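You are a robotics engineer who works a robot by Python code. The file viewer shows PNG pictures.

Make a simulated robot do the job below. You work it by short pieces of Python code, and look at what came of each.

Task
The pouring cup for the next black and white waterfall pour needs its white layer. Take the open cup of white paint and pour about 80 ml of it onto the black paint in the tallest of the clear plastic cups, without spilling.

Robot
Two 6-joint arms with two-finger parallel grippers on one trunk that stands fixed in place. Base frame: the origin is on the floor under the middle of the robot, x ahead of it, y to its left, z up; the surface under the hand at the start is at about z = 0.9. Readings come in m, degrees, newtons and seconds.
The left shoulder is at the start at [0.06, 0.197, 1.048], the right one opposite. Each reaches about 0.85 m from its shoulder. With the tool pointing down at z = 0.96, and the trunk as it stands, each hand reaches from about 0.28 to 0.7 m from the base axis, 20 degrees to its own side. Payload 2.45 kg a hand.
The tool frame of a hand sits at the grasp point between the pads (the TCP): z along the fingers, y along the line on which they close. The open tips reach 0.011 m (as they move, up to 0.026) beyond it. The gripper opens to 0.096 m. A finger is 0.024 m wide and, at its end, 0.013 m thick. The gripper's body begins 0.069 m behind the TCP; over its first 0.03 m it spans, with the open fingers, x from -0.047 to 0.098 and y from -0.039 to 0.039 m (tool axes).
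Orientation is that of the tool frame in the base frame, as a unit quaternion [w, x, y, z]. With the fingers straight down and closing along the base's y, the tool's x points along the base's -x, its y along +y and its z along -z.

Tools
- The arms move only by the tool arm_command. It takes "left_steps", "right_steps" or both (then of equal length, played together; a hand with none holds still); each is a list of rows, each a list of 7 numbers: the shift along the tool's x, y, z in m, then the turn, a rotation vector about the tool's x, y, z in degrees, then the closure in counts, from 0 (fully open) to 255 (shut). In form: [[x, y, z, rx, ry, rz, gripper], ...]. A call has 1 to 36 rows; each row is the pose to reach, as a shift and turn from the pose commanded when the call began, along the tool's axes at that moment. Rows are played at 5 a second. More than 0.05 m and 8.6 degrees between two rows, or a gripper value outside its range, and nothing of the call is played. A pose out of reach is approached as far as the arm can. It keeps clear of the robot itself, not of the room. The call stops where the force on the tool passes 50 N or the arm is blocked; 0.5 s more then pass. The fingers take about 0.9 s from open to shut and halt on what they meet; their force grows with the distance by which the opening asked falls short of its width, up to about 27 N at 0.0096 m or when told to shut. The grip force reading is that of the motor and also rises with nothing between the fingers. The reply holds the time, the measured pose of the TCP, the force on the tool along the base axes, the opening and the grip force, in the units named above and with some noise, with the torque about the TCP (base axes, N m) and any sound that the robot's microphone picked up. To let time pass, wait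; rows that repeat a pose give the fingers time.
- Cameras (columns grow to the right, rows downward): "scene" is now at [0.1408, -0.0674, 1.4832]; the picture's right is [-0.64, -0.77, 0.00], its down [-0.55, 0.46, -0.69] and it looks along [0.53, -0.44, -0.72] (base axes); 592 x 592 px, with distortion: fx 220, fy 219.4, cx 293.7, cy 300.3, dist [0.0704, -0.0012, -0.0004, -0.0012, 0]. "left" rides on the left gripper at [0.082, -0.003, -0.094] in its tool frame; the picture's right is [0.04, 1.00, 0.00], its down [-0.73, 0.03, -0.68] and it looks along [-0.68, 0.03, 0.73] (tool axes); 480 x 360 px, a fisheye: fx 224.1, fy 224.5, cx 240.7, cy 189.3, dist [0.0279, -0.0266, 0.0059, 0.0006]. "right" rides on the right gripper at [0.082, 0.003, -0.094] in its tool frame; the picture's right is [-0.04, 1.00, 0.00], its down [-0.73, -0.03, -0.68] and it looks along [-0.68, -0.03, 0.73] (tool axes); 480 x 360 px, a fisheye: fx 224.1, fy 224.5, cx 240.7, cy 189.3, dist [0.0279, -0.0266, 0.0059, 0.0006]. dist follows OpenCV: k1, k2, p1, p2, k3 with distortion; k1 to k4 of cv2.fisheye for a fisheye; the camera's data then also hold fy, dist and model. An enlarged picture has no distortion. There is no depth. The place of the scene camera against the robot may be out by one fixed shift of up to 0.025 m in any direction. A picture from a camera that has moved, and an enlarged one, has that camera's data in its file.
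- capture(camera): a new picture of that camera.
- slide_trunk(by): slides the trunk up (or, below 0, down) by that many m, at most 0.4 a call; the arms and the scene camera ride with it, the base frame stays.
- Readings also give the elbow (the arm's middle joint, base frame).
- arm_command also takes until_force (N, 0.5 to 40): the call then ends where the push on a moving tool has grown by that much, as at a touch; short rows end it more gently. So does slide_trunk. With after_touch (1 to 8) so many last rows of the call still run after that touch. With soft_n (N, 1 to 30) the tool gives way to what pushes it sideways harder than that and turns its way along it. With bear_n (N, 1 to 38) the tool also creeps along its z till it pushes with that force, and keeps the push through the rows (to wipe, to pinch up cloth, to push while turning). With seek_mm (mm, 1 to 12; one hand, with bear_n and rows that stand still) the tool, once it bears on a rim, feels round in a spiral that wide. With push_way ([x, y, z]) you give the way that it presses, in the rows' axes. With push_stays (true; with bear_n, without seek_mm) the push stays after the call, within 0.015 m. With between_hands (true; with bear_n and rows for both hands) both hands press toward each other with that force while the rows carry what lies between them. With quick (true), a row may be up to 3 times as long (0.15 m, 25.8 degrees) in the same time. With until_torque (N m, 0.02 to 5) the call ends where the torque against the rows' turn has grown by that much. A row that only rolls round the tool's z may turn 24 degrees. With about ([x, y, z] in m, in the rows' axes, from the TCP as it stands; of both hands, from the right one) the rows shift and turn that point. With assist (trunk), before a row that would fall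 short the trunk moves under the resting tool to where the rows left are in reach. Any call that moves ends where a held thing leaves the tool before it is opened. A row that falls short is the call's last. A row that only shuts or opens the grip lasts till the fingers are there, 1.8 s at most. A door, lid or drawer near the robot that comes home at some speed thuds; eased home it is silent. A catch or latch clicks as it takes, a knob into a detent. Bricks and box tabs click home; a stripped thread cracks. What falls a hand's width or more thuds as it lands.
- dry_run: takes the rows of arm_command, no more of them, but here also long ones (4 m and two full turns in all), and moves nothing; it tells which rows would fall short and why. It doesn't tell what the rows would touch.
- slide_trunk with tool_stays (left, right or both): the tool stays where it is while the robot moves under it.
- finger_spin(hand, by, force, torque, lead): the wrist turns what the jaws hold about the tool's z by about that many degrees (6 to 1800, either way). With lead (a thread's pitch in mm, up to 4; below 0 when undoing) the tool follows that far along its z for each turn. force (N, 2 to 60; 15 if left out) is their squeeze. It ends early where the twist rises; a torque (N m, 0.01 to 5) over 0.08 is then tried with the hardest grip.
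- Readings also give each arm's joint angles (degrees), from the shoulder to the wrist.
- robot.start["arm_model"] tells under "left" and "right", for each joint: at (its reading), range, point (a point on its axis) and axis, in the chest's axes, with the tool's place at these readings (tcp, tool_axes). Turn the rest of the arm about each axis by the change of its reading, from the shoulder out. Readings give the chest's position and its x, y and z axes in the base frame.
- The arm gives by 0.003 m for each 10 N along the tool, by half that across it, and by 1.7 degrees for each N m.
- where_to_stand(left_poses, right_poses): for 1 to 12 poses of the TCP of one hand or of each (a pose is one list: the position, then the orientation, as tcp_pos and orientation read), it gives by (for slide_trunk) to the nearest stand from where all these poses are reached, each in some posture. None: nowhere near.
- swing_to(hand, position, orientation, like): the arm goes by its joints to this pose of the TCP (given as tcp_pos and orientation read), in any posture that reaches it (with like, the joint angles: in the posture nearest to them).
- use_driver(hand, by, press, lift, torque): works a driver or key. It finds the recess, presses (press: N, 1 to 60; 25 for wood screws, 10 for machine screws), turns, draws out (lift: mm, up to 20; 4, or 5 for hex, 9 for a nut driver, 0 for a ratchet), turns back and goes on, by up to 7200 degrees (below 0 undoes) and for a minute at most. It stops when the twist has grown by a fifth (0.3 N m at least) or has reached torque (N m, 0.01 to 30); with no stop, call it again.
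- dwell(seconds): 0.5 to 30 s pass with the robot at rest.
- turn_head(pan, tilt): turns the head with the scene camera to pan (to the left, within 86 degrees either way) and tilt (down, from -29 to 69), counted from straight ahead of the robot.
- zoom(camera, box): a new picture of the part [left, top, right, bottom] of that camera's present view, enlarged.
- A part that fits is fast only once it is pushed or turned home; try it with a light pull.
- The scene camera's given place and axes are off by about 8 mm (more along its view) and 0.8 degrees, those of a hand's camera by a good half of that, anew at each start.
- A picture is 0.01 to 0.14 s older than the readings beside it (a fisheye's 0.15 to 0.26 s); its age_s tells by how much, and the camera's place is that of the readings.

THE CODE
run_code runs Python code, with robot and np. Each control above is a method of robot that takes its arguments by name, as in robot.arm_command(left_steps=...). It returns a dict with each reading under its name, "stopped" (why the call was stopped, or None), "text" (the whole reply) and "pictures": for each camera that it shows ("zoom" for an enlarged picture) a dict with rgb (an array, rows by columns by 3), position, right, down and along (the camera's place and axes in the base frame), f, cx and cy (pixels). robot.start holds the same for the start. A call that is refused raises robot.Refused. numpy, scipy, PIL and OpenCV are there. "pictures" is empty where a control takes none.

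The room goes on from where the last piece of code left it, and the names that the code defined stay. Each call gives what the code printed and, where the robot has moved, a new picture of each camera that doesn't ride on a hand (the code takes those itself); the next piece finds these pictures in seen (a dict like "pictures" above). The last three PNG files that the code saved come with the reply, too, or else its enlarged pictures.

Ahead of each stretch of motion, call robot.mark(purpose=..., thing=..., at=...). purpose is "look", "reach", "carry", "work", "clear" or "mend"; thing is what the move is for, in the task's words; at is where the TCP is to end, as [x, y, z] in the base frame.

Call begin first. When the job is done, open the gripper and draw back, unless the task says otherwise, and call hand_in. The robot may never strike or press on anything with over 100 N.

Request:
begin()

```text
The code runs in /workdir/runs/start0.
time: 0.0
left_tcp_pos: [0.2982, -0.0556, 1.2908]
left_orientation: [0.001, 0.001, 1.0, -0.001]
left_ft_force: [0.5, 0.4, -0.1]
left_moment: [0.01, 0.0, -0.01]
left_width: 0.0959
left_grasp_force: 0.1
left_joint angles: [-59.0, 26.7, 0.0, 57.2, -11.1, 112.9, 56.1]
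left_elbow: [0.1563, 0.1514, 1.3671]
right_tcp_pos: [0.2898, -0.4087, 1.2325]
right_orientation: [0.0, 0.0, 1.0, 0.0]
right_ft_force: [-0.2, -0.6, 0.0]
right_moment: [0.01, -0.01, 0.01]
right_width: 0.0961
right_grasp_force: 0.0
right_joint angles: [14.4, -10.7, 0.0, 84.0, -19.7, 100.8, -19.1]
right_elbow: [0.0309, -0.3084, 1.3648]
trunk travel left (down, up): [-0.523, 0.067]
chest position: [0.0003, -0.0004, 1.0492]
chest axes: [[1.0, 0.0, -0.0003], [0.0, 1.0, 0.0], [0.0003, 0.0, 1.0]]
head pan, tilt: [-40.0, 46.2]
at 0 s; pictures: scene
```

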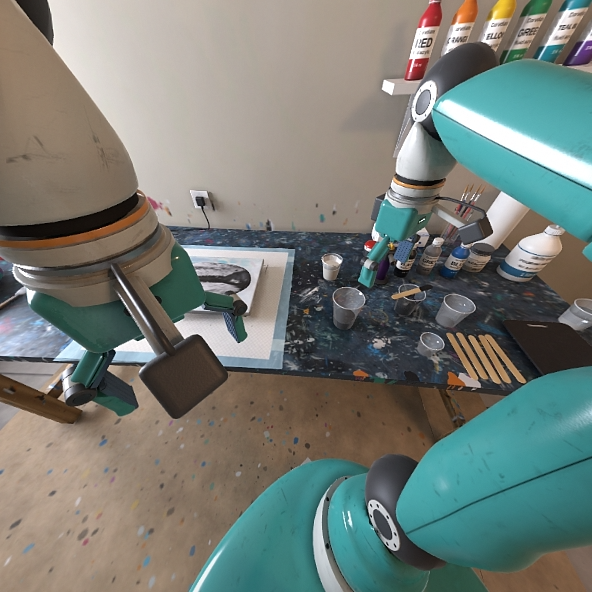

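```python
from PIL import Image
def save(p,name,scale=1):
    im=Image.fromarray(np.asarray(p['rgb']).astype('uint8'))
    if scale!=1: im=im.resize((int(im.width*scale),int(im.height*scale)),Image.LANCZOS)
    im.save(name)
print(robot.start.keys())
print({k:v for k,v in robot.start['pictures']['scene'].items() if k!='rgb'})
print(robot.start['arm_model'])
z=robot.zoom(camera='scene',box=[300,220,500,400])
print({k:(v if k!='rgb' else v.shape) for k,v in z['pictures']['zoom'].items()})
save(z['pictures']['zoom'],'z.png')
r=robot.capture(camera='right'); save(r['pictures']['right'],'r.png',2)
l=robot.capture(camera='left'); save(l['pictures']['left'],'l.png',2)
print({k:(v if k!='rgb' else v.shape) for k,v in r['pictures']['right'].items()})
```

```text
dict_keys(['stopped', 'text', 'time', 'left_tcp_pos', 'left_orientation', 'left_ft_force', 'left_moment', 'left_width', 'left_grasp_force', 'left_joint angles', 'left_elbow', 'right_tcp_pos', 'right_orientation', 'right_ft_force', 'right_moment', 'right_width', 'right_grasp_force', 'right_joint angles', 'right_elbow', 'trunk travel left (down, up)', 'chest position', 'chest axes', 'head pan, tilt', 'pictures', 'arm_model'])
{'position': array([ 0.1408, -0.0674,  1.4832]), 'right': array([-6.423e-01, -7.665e-01,  2.000e-04]), 'down': array([-0.5534,  0.4636, -0.6919]), 'along': array([ 0.5303, -0.4445, -0.722 ]), 'f': 220.0, 'cx': 293.7, 'cy': 300.3, 'fy': 219.4, 'dist': array([ 0.0704, -0.0012, -0.0004, -0.0012,  0.    ]), 'model': 'radial', 'age_s': 0.141}
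{'left': {'at': [-59.04, 26.7, 0.0, 57.23, -11.13, 112.93, 56.11], 'range': [[-129.0, 129.0], [-84.0, 118.0], [0.0, 0.0], [2.0, 147.0], [-164.0, 164.0], [-115.0, 115.0], [-172.0, 172.0]], 'point': [[0.0597, 0.143, -0.15], [0.0597, 0.1972, -0.0015], [0.0829, 0.1917, 0.0961], [0.1533, 0.1476, 0.3181], [0.198, 0.093, 0.3859], [0.2972, -0.0553, 0.4619], [0.2974, -0.0554, 0.3919]], 'axis': [[-0.0003, 0.3429, 0.9394], [0.8576, 0.4832, -0.1762], [0.0, 0.0, 0.0], [0.8576, 0.4832, -0.1762], [-0.5114, 0.7648, -0.392], [0.8309, 0.5564, 0.0015], [-0.0026, 0.0012, 1.0]], 'slides': [False, False, False, False, False, False, False], 'tcp': [0.2978, -0.0556, 0.2403], 'tool_axes': [[-1.0, 0.0015, -0.0026], [0.0015, 1.0, -0.0012], [0.0026, -0.0012, -1.0]]}, 'right': {'at': [14.4, -10.72, 0.0, 84.04, -19.75, 100.82, -19.09], 'range': [[-129.0, 129.0], [-84.0, 118.0], [0.0, 0.0], [2.0, 147.0], [-164.0, 164.0], [-115.0, 115.0], [-172.0, 172.0]], 'point': [[0.0597, -0.1429, -0.15], [0.0597, -0.1972, -0.0015], [0.0416, -0.2266, 0.0928], [0.0331, -0.3058, 0.3161], [0.1079, -0.3445, 0.366], [0.2878, -0.407, 0.4025], [0.2878, -0.4069, 0.3325]], 'axis': [[0.0003, 0.3429, -0.9394], [0.2485, 0.9099, 0.3322], [0.0, 0.0, 0.0], [0.2485, 0.9099, 0.3322], [0.9278, -0.3221, 0.1883], [0.3279, 0.9447, 0.0004], [0.0006, 0.0002, -1.0]], 'slides': [False, False, False, False, False, False, False], 'tcp': [0.2879, -0.4069, 0.1809], 'tool_axes': [[-1.0, 0.0009, -0.0006], [0.0009, 1.0, 0.0002], [0.0006, 0.0002, -1.0]]}}
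{'position': array([ 0.1408, -0.0674,  1.4832]), 'right': array([-6.423e-01, -7.665e-01,  2.000e-04]), 'down': array([-0.5534,  0.4636, -0.6919]), 'along': array([ 0.5303, -0.4445, -0.722 ]), 'f': 685.9, 'cx': -19.6, 'cy': 266.5, 'age_s': 0.141, 'rgb': (592, 592, 3)}
{'position': array([ 0.2058, -0.4028,  1.3271]), 'right': array([ 0.0408,  0.9992, -0.0011]), 'down': array([ 0.7342, -0.0292,  0.6783]), 'along': array([ 0.6776, -0.0285, -0.7349]), 'f': 224.1, 'cx': 240.7, 'cy': 189.3, 'fy': 224.5, 'dist': array([ 0.0279, -0.0266,  0.0059,  0.0006]), 'model': 'fisheye', 'age_s': 0.188, 'rgb': (360, 480, 3)}
at 0 s; pictures: z.png, r.png, l.png
```

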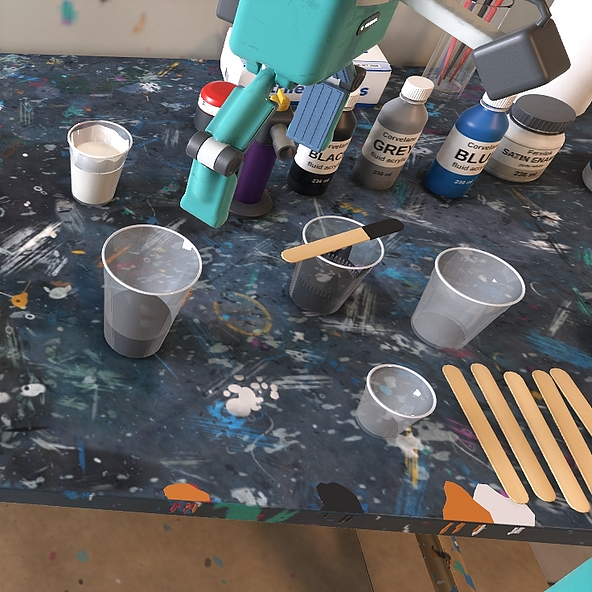

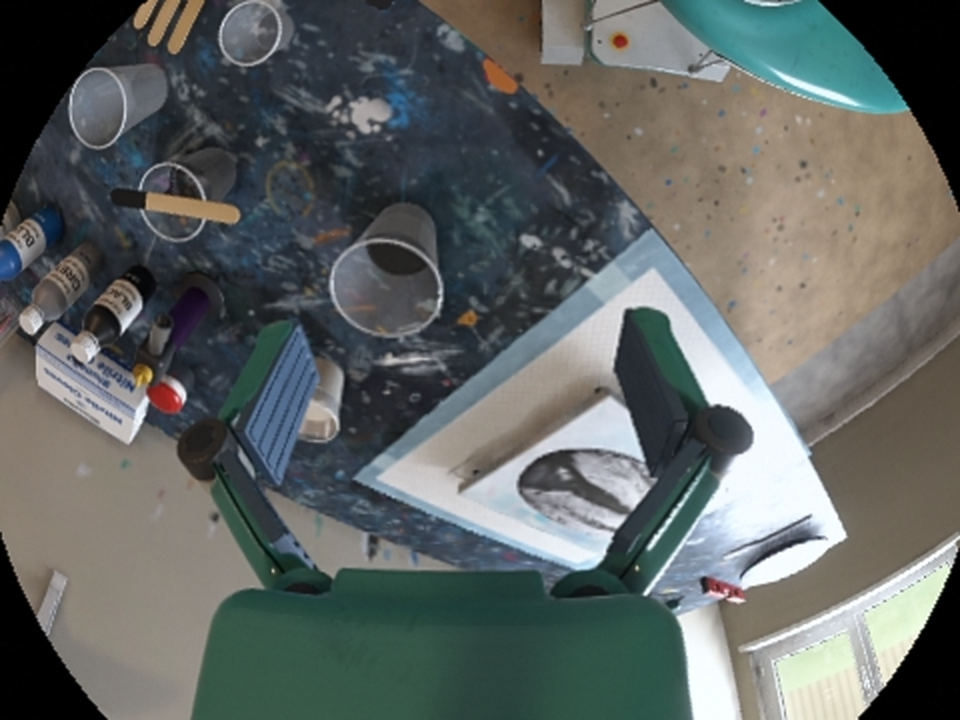

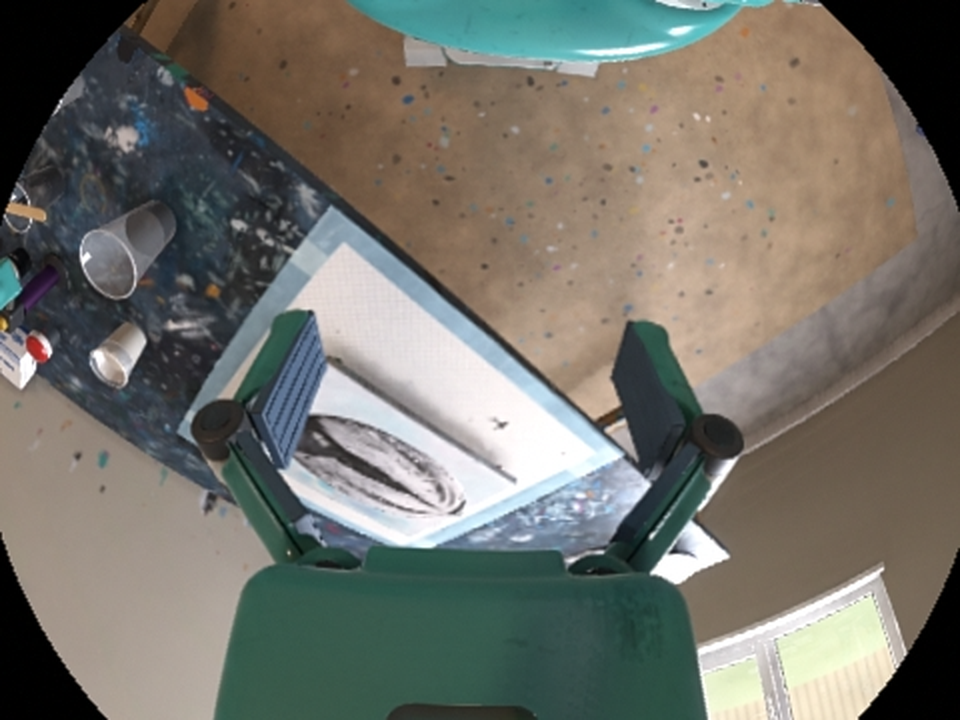

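```python
P0={'scene':robot.start['pictures']['scene'],'right':r['pictures']['right'],'left':l['pictures']['left']}
zs=robot.zoom(camera='scene',box=[305,245,395,335])['pictures']['zoom']; save(zs,'zs.png',1.6)
zr=robot.zoom(camera='right',box=[120,90,260,230])['pictures']['zoom']; save(zr,'zr.png',2)
zl=robot.zoom(camera='left',box=[10,90,120,200])['pictures']['zoom']; save(zl,'zl.png',2)
for z in (zs,zr,zl): print({k:(v if k!='rgb' else v.shape) for k,v in z.items()})
```

```text
{'position': array([ 0.1408, -0.0674,  1.4832]), 'right': array([-6.423e-01, -7.665e-01,  2.000e-04]), 'down': array([-0.5534,  0.4636, -0.6919]), 'along': array([ 0.5303, -0.4445, -0.722 ]), 'f': 1448.0, 'cx': -70.2, 'cy': 363.2, 'age_s': 0.141, 'rgb': (592, 592, 3)}
{'position': array([ 0.2058, -0.4028,  1.3271]), 'right': array([ 0.0408,  0.9992, -0.0011]), 'down': array([ 0.7342, -0.0292,  0.6783]), 'along': array([ 0.6776, -0.0285, -0.7349]), 'f': 655.6, 'cx': 419.4, 'cy': 345.6, 'age_s': 0.188, 'rgb': (480, 480, 3)}
{'position': array([ 0.2153, -0.06  ,  1.3834]), 'right': array([-0.0398,  0.9993, -0.001 ]), 'down': array([0.7318, 0.0299, 0.6809]), 'along': array([ 0.6804,  0.0264, -0.7324]), 'f': 377.1, 'cx': 703.8, 'cy': 376.8, 'age_s': 0.212, 'rgb': (480, 480, 3)}
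at 0 s; pictures: zs.png, zr.png, zl.png
```

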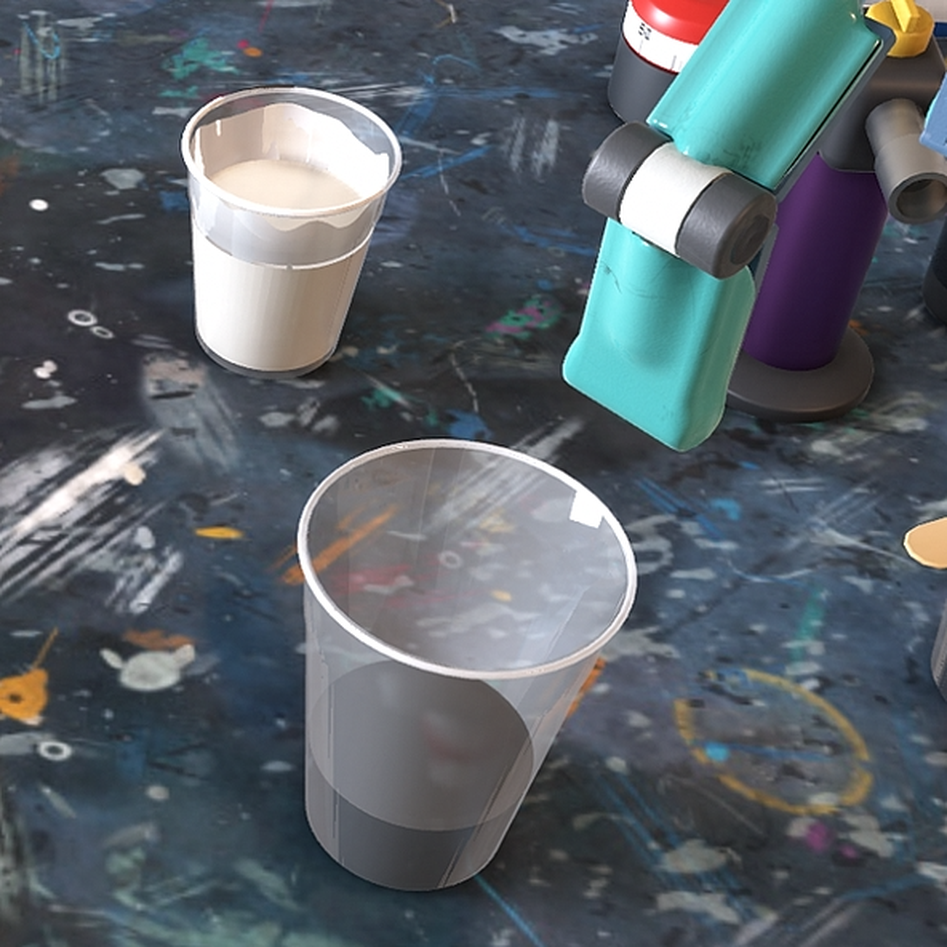

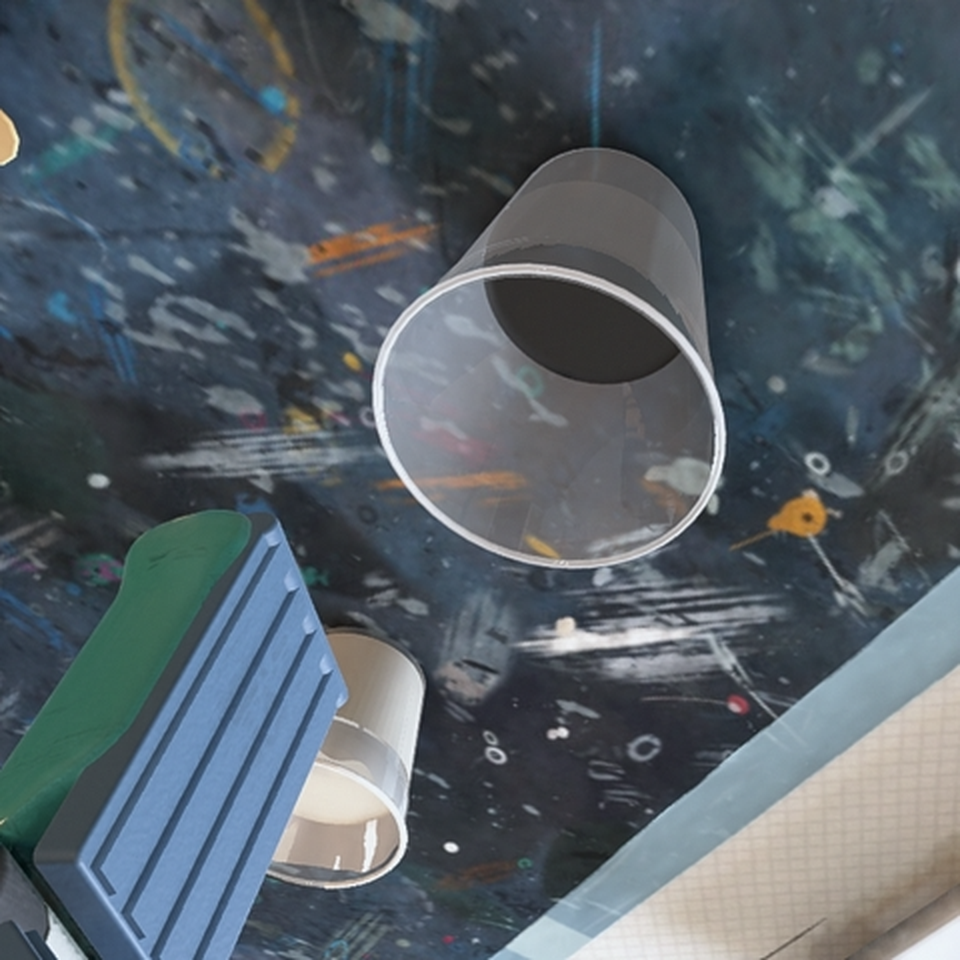

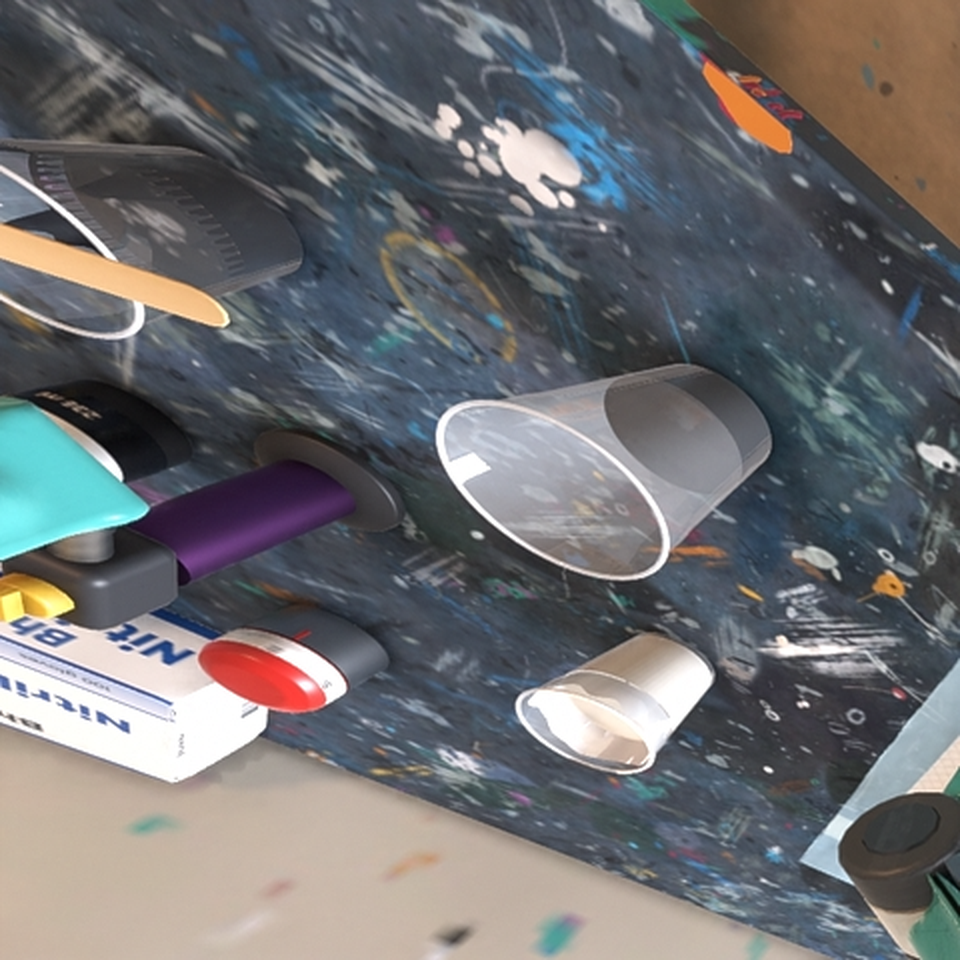

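```python
import cv2
from scipy.optimize import least_squares
from scipy.spatial.transform import Rotation as Rot
def ray(p,u,v):
    fy=p.get('fy',p['f'])
    K=np.array([[p['f'],0,p['cx']],[0,fy,p['cy']],[0,0,1.]])
    pt=np.array([[[u,v]]],float)
    if p.get('model')=='fisheye': x,y=cv2.fisheye.undistortPoints(pt,K,np.array(p['dist'],float))[0,0]
    elif p.get('model')=='radial': x,y=cv2.undistortPointsIter(pt,K,np.array(p['dist'],float),None,None,(3,100,1e-9))[0,0]
    else: x,y=(u-p['cx'])/p['f'],(v-p['cy'])/fy
    d=x*np.array(p['right'])+y*np.array(p['down'])+np.array(p['along'])
    return np.array(p['position']),d/np.linalg.norm(d)
def proj(p,X):
    X=np.atleast_2d(X)-np.array(p['position'])
    c=np.stack([X@np.array(p['right']),X@np.array(p['down']),X@np.array(p['along'])],1)
    fy=p.get('fy',p['f'])
    K=np.array([[p['f'],0,p['cx']],[0,fy,p['cy']],[0,0,1.]])
    if p.get('model')=='fisheye':
        rr=np.hypot(c[:,0],c[:,1]);th=np.arctan2(rr,c[:,2]);k=p['dist']
        td=th*(1+k[0]*th**2+k[1]*th**4+k[2]*th**6+k[3]*th**8)
        return np.stack([p['f']*td*c[:,0]/rr+p['cx'],fy*td*c[:,1]/rr+p['cy']],1)
    if p.get('model')=='radial':
        return cv2.projectPoints(c,np.zeros(3),np.zeros(3),K,np.array(p['dist'],float))[0][:,0]
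    return np.stack([p['f']*c[:,0]/c[:,2]+p['cx'],fy*c[:,1]/c[:,2]+p['cy']],1)
def tri(rs):
    A=np.zeros((3,3));b=np.zeros(3)
    for o,d in rs:
        M=np.eye(3)-np.outer(d,d);A+=M;b+=M@o
    X=np.linalg.solve(A,b)
    return X,[np.linalg.norm(np.cross(X-o,d)) for o,d in rs]
def onz(p,u,v,z):
    o,d=ray(p,u,v);return o+d*(z-o[2])/d[2]
def us(pt,s): return ((pt[0]+.5)/s-.5,(pt[1]+.5)/s-.5)
feats=[((82,318),(496,754),(772,716)),((53,749),(818,463),(886,558)),((219,533),(543,547),(750,593)),((133,472),(566,627),(795,627)),((714,751),(273,100),(495,322))]
np.set_printoptions(precision=4,suppress=True)
for a,b,c in feats:
    rs=[ray(zs,*us(a,1.6)),ray(zr,*us(b,2)),ray(zl,*us(c,2))]
    print(tri(rs), tri(rs[1:])[0], tri(rs[:2])[0])
```

```text
(array([ 0.6436, -0.5847,  0.8905]), [np.float64(0.004897125757696782), np.float64(0.0011575411550416221), np.float64(0.005778404703520141)]) [ 0.6492 -0.5865  0.8877] [ 0.6349 -0.5811  0.8958]
(array([ 0.4877, -0.4236,  0.8915]), [np.float64(0.005731531435234582), np.float64(0.00149792100779931), np.float64(0.006945555681201388)]) [ 0.4918 -0.4236  0.8899] [ 0.4813 -0.4226  0.8954]
(array([ 0.5236, -0.5391,  0.89  ]), [np.float64(0.005197534340928785), np.float64(0.0008018911272636958), np.float64(0.005455579288019492)]) [ 0.5282 -0.54    0.8874] [ 0.5158 -0.5357  0.8969]
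(array([ 0.5697, -0.5399,  0.8795]), [np.float64(0.006312274557431208), np.float64(0.0038083442934589407), np.float64(0.006492654328027853)]) [ 0.5761 -0.5409  0.8719] [ 0.558  -0.5339  0.8972]
(array([ 0.347 , -0.5942,  0.8851]), [np.float64(0.004975994656271877), np.float64(0.0019283706346997465), np.float64(0.005804920146205534)]) [ 0.3497 -0.5941  0.8832] [ 0.3408 -0.5882  0.8952]
at 0 s; pictures: none, as the robot has not moved
```

```python
ZS=robot.zoom(camera='scene',box=[270,230,430,390])['pictures']['zoom']
ZR=robot.zoom(camera='right',box=[100,20,330,250])['pictures']['zoom']
ZL=robot.zoom(camera='left',box=[30,50,180,200])['pictures']['zoom']
xs=np.arange(0.15,0.80,0.0007);ys=np.arange(-0.85,-0.2,0.0007)
def ortho(p,z):
    X,Y=np.meshgrid(xs,ys[::-1])
    uv=proj(p,np.stack([X.ravel(),Y.ravel(),np.full(X.size,z)],1)).reshape(X.shape+(2,)).astype('float32')
    return cv2.remap(np.asarray(p['rgb']).astype('uint8'),uv[...,0],uv[...,1],cv2.INTER_CUBIC)
O=[ortho(p,0.892) for p in (ZS,ZR,ZL)]
for o,n in zip(O,'abc'): Image.fromarray(o).save(n+'.png')
```

```text
at 0 s; pictures: a.png, b.png, c.png
```

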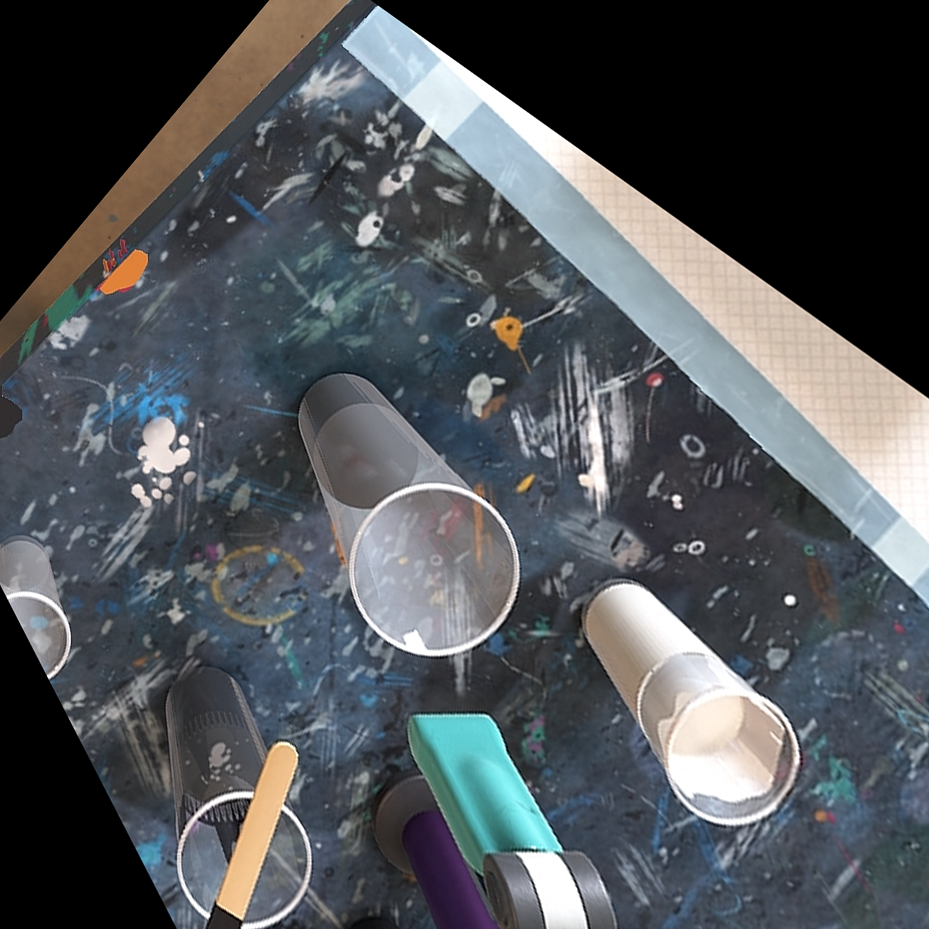

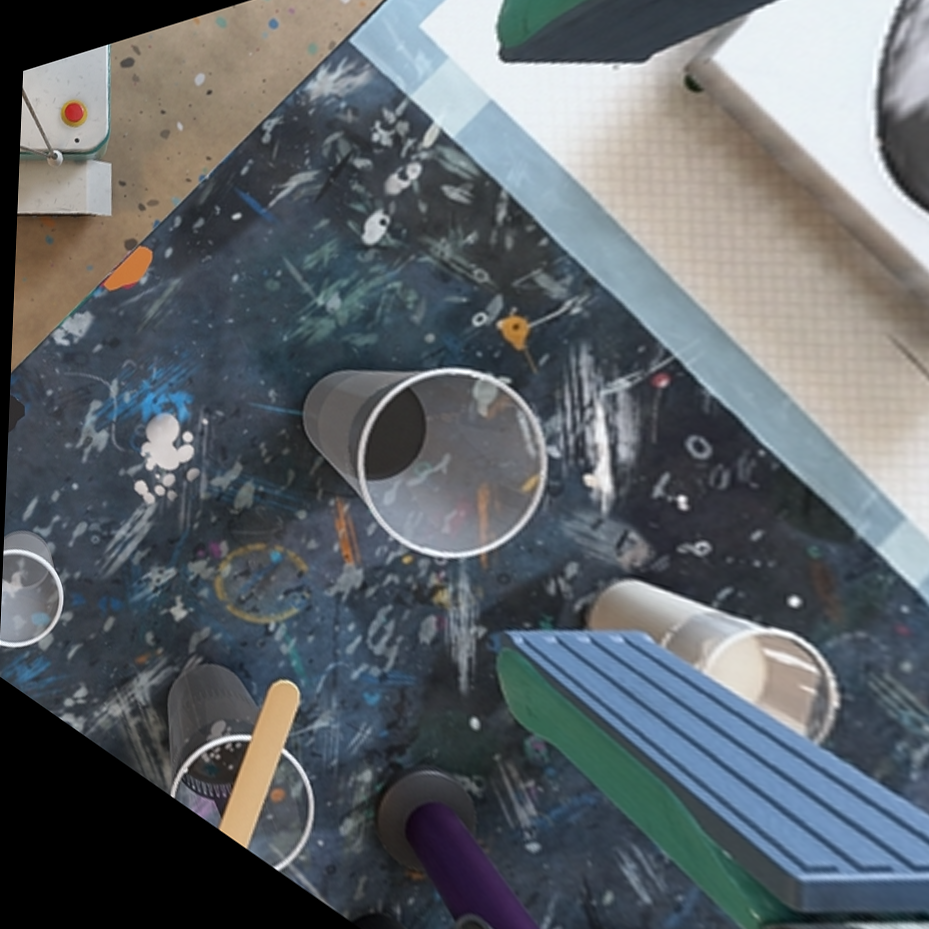

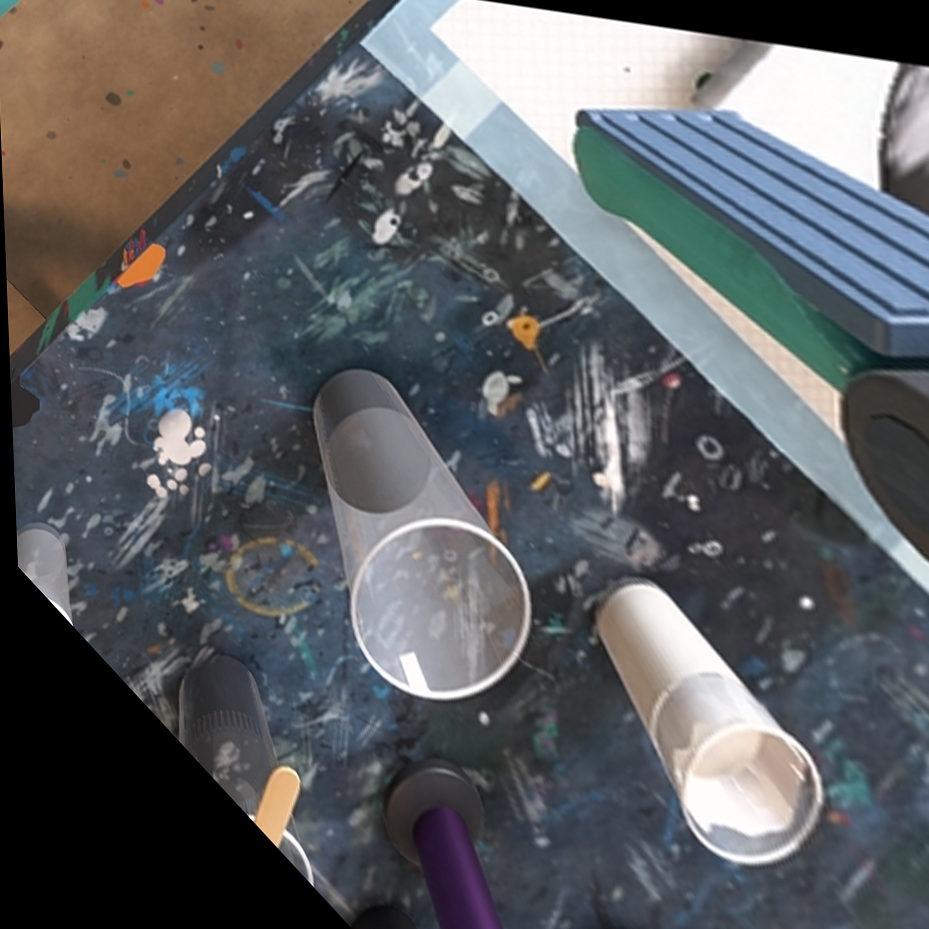

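```python
def gray(o):
    g=cv2.cvtColor(o,cv2.COLOR_RGB2GRAY).astype('float32')
    return cv2.GaussianBlur(g,(0,0),1.5)-cv2.GaussianBlur(g,(0,0),10)
def match(G0,G1,i,j,h=22,s=28):
    if min(i,j)-h-s<0 or max(i,j)+h+s+1>G0.shape[0]: return None
    t=G0[i-h:i+h+1,j-h:j+h+1]
    if t.std()<3: return None
    R=cv2.matchTemplate(G1[i-h-s:i+h+s+1,j-h-s:j+h+s+1],t,cv2.TM_CCOEFF_NORMED)
    a,b=np.unravel_index(R.argmax(),R.shape)
    if R.max()<0.85 or min(a,b)<1 or max(a,b)>2*s-1: return None
    ca=R[a-1,b]-2*R[a,b]+R[a+1,b];cb=R[a,b-1]-2*R[a,b]+R[a,b+1]
    cab=(R[a+1,b+1]+R[a-1,b-1]-R[a+1,b-1]-R[a-1,b+1])/4
    H=np.array([[ca,cab],[cab,cb]])
    if np.linalg.eigvalsh(H).max()>-0.02: return None
    d=-np.linalg.solve(H,[(R[a+1,b]-R[a-1,b])/2,(R[a,b+1]-R[a,b-1])/2])
    return i+a-s+d[0],j+b-s+d[1]
def o2w(i,j,z=0.892): return np.array([xs[0]+j*0.0007,ys[-1]-i*0.0007,z])
G=[gray(o) for o in O]
M=[]
for i in range(60,880,24):
    for j in range(60,880,24):
        a=match(G[0],G[1],i,j);b=match(G[0],G[2],i,j)
        if a and b: M.append([proj(ZS,o2w(i,j))[0],proj(ZR,o2w(*a))[0],proj(ZL,o2w(*b))[0]])
M=np.array(M);print(M.shape)
def corr(p,c):
    q=dict(p);B=np.stack([p['right'],p['down'],p['along']],1)
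    U,_,Vt=np.linalg.svd(B);B=U@Vt
    q['position']=np.array(p['position'])+B@c[:3]
    B2=B@Rot.from_rotvec(c[3:]).as_matrix()
    q['right'],q['down'],q['along']=B2.T
    return q
def onzv(p,uv,z):
    d=((uv[:,0]-p['cx'])/p['f'])[:,None]*p['right']+((uv[:,1]-p['cy'])/p.get('fy',p['f']))[:,None]*p['down']+p['along']
    return p['position']+d*((z-p['position'][2])/d[:,2])[:,None]
sig=np.r_[[.008]*3,[np.radians(.5)]*3,[.003]*3,[np.radians(.3)]*3,[.003]*3,[np.radians(.3)]*3]
def res(x,M):
    cams=[corr(p,x[6*k:6*k+6]) for k,p in enumerate((ZS,ZR,ZL))]
    W=[onzv(c,M[:,k],x[18])[:,:2] for k,c in enumerate(cams)]
    return np.r_[((W[0]-W[1])/.0005).ravel(),((W[0]-W[2])/.0005).ravel(),x[:18]/sig]
x0=np.r_[np.zeros(18),.892]
s=least_squares(res,x0,args=(M,),loss='soft_l1')
n=len(M);e=np.abs(s.fun[:4*n].reshape(2,n,2)).max((0,2));M2=M[e<1.5]
s=least_squares(res,s.x,args=(M2,))
print(len(M2),s.x[:18].reshape(3,6),s.x[18],np.std(s.fun[:-18]),np.sqrt(np.diag(np.linalg.inv(s.jac.T@s.jac)))[18])
CAL={'scene':s.x[:6],'right':s.x[6:12],'left':s.x[12:18]};ZT=s.x[18]
zw=robot.zoom(camera='scene',box=[310,246,354,290])['pictures']['zoom']; save(zw,'zw.png',1.6)
zlw=robot.zoom(camera='left',box=[35,154,85,204])['pictures']['zoom']; save(zlw,'zlw.png',2)
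zrw=robot.zoom(camera='right',box=[130,170,190,230])['pictures']['zoom']; save(zrw,'zrw.png',2)
```

```text
(372, 3, 2)
372 [[ 0.0304 -0.0146  0.0813 -0.0087 -0.0055  0.0133]
 [ 0.0761  0.0056 -0.0113 -0.009   0.0139  0.0095]
 [-0.0666 -0.0084 -0.0007  0.0127  0.0044  0.0039]] 1.0926618103821404 1.0991008318888968 0.004609010153995303
at 0 s; pictures: zw.png, zlw.png, zrw.png
```

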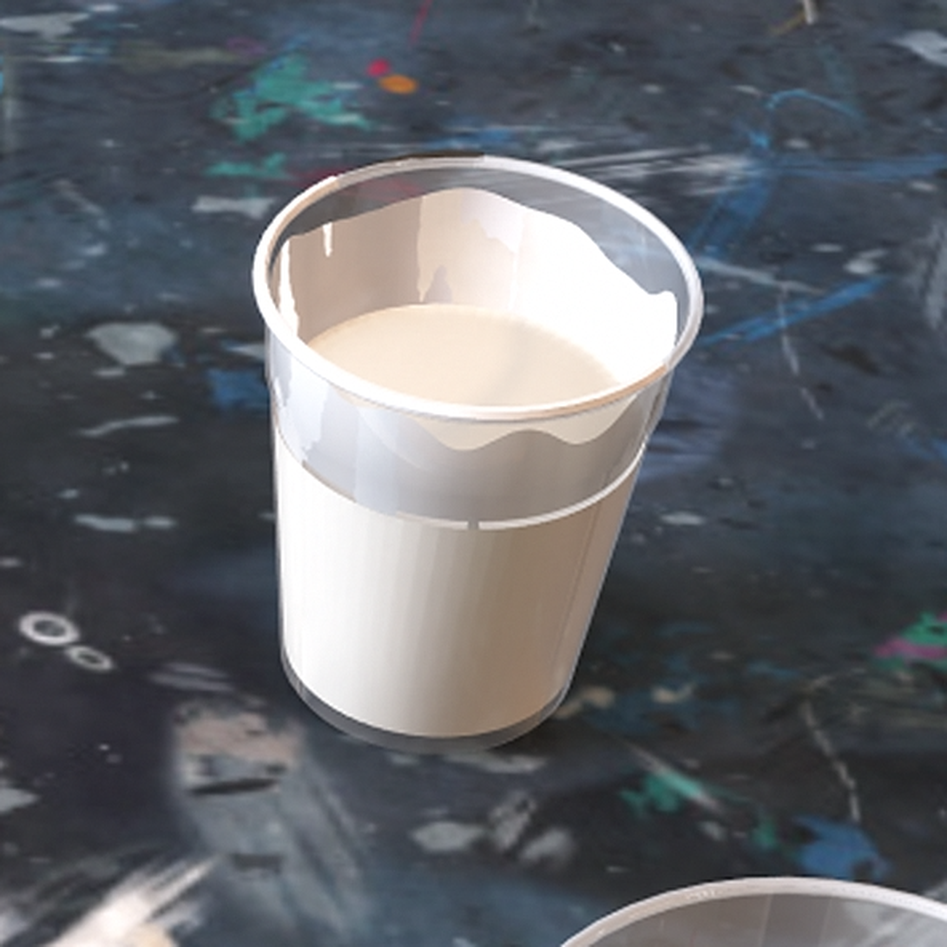

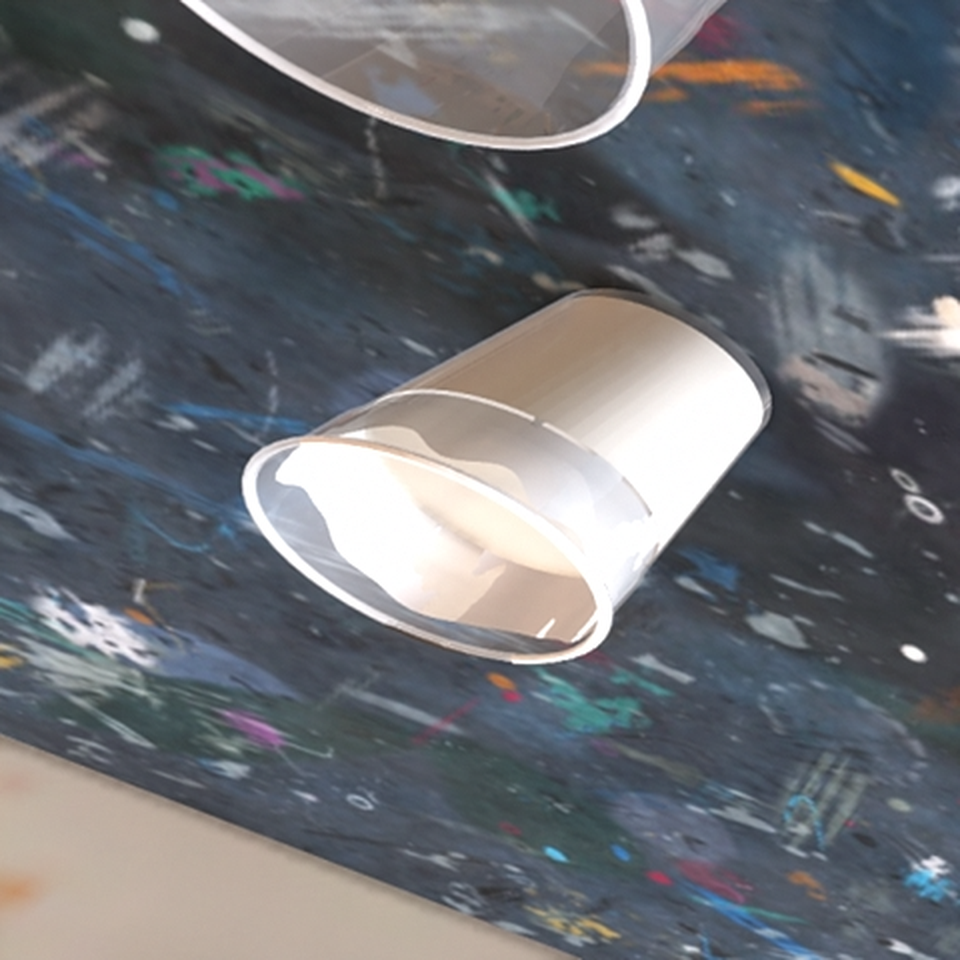

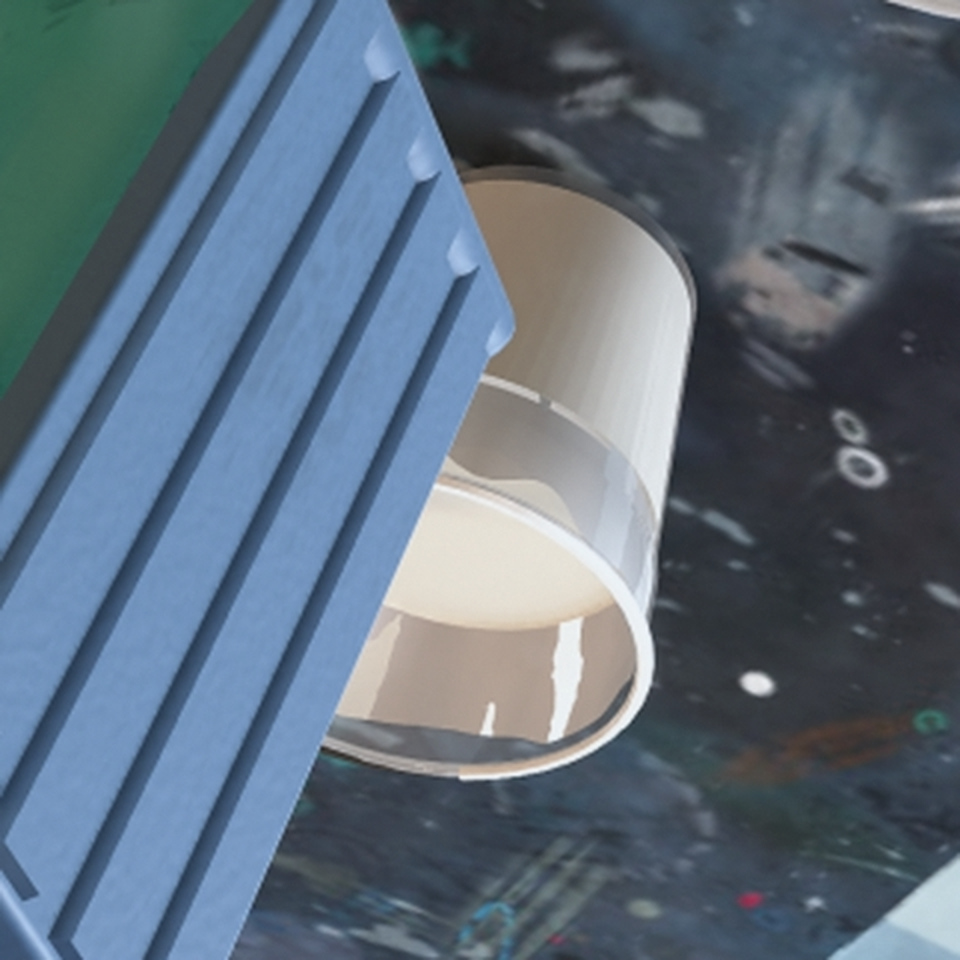

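```python
def res(x,M):
    cams=[corr(p,x[6*k:6*k+6]) for k,p in enumerate((ZS,ZR,ZL))]
    W=[proj(cams[0],onzv(c,M[:,k],x[18])) for k,c in enumerate(cams)]
    return np.r_[((W[0]-W[1])/.5).ravel(),((W[0]-W[2])/.5).ravel(),x[:18]/sig]
s=least_squares(res,x0,args=(M,),loss='cauchy',x_scale=np.r_[sig,.01],f_scale=2)
n=len(M);e=np.abs(s.fun[:4*n].reshape(2,n,2)).max((0,2));M2=M[e<1.2]
s=least_squares(res,s.x,args=(M2,),x_scale=np.r_[sig,.01])
print(len(M2),s.x[:18].reshape(3,6),s.x[18],np.std(s.fun[:-18]),np.sqrt(np.diag(np.linalg.inv(s.jac.T@s.jac)))[18])
CAL={'scene':s.x[:6],'right':s.x[6:12],'left':s.x[12:18]};ZT=s.x[18]
def U(pts,sc): return (np.array(pts,float)+.5)/sc-.5
def cres(p,uv,c,z,r):
    W=onzv(p,uv,z);return (np.hypot(W[:,0]-c[0],W[:,1]-c[1])-r)/np.linalg.norm(W-p['position'],axis=1)*.6
cs,cr,cl=corr(zw,CAL['scene']),corr(zrw,CAL['right']),corr(zlw,CAL['left'])
wr=[(cs,U([(252,277),(285,207),(350,168),(450,154),(560,170),(650,215),(704,297),(672,371),(600,408),(510,420),(400,407),(300,358)],1.6)),
    (cl,U([(242,487),(300,436),(400,447),(500,493),(580,555),(613,615),(580,656),(530,665),(420,638),(300,566)],2)),
    (cr,U([(500,492),(600,556),(654,660),(620,730),(540,773),(460,779),(360,758)],2))]
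f=least_squares(lambda x:np.concatenate([cres(p,uv,x[:2],x[2],x[3]) for p,uv in wr]),[.59,-.64,.98,.035]);print('white rim',f.x,f.fun.std());WR=f.x
def fit1(obs,c,z0,r0):
    f=least_squares(lambda x:np.concatenate([cres(p,uv,c,x[0],x[1]) for p,uv in obs]),[z0,r0]);return f.x,f.fun.std()
print('level',fit1([(cs,U([(305,468),(360,502),(420,520),(480,526),(560,516),(610,490),(636,458),(330,328),(380,308),(440,303),(520,317),(590,354)],1.6)),(cr,U([(420,615),(510,630),(600,610),(500,383),(580,420),(640,490)],2))],WR[:2],.95,.03))
print('paint bottom',fit1([(cs,U([(290,665),(310,693),(360,722),(430,736),(500,727),(545,703),(562,680)],1.6)),(cr,U([(480,181),(540,182),(620,212),(670,257),(690,300)],2))],WR[:2],.9,.025))
print('base',fit1([(cs,U([(284,672),(310,710),(360,739),(430,752),(500,744),(550,716),(567,690)],1.6)),(cr,U([(480,168),(540,167),(620,198),(675,250),(696,300)],2))],WR[:2],.9,.025))
cs2,cr2,cl2=corr(zs,CAL['scene']),corr(zr,CAL['right']),corr(zl,CAL['left'])
tr=[(cs2,U([(297,540),(330,475),(440,439),(540,461),(610,514),(637,580),(600,650),(490,680),(400,660),(325,604)],1.6)),
    (cr2,U([(373,398),(410,307),(520,264),(620,287),(700,355),(726,440),(680,533),(575,569),(470,540),(400,475)],2)),
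    (cl2,U([(436,435),(480,400),(560,422),(640,485),(670,548),(625,581),(540,556),(465,495)],2))]
f=least_squares(lambda x:np.concatenate([cres(p,uv,x[:2],x[2],x[3]) for p,uv in tr]),[.39,-.49,1.02,.045]);print('tall rim',f.x,f.fun.std());TR=f.x
print('black level',fit1([(cs2,U([(310,760),(350,805),(430,830),(500,812),(533,750),(490,685)],1.6)),(cr2,U([(486,290),(520,350),(605,384),(675,357),(590,181),(660,207)],2))],TR[:2],.92,.03))
print('tall base',fit1([(cs2,U([(307,825),(340,866),(415,891),(470,878),(497,848)],1.6)),(cr2,U([(540,170),(595,148),(660,168),(697,220)],2))],TR[:2],.9,.03))
```

```text
367 [[-0.0008 -0.004   0.0037  0.0014 -0.0044  0.0106]
 [ 0.0007 -0.0022  0.0038 -0.0089 -0.0003  0.0009]
 [-0.0002  0.0016 -0.0042  0.0077  0.0009 -0.0011]] 0.8945876803172919 0.2056939153035227 0.005836579057497735
white rim [ 0.5877 -0.6288  0.9829  0.04  ] 0.0005348495311548828
level (array([0.9546, 0.0331]), np.float64(0.0005925566567404188))
paint bottom (array([0.9002, 0.0271]), np.float64(0.00020870414667542507))
base (array([0.8967, 0.0273]), np.float64(0.000542339105620086))
tall rim [ 0.395  -0.4882  1.0149  0.0472] 0.0005692932290800165
black level (array([0.9315, 0.0346]), np.float64(0.00040653767390723454))
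tall base (array([0.8962, 0.0309]), np.float64(0.00039797792837062944))
at 0 s; pictures: none, as the robot has not moved
```

```python
za=robot.zoom(camera='scene',box=[492,250,592,350])['pictures']['zoom']; save(za,'za.png',1.5)
zb=robot.zoom(camera='scene',box=[385,265,485,365])['pictures']['zoom']; save(zb,'zb.png',1.5)
zc=robot.zoom(camera='right',box=[20,0,160,140])['pictures']['zoom']; save(zc,'zc.png',2)
```

```text
at 0 s; pictures: za.png, zb.png, zc.png
```

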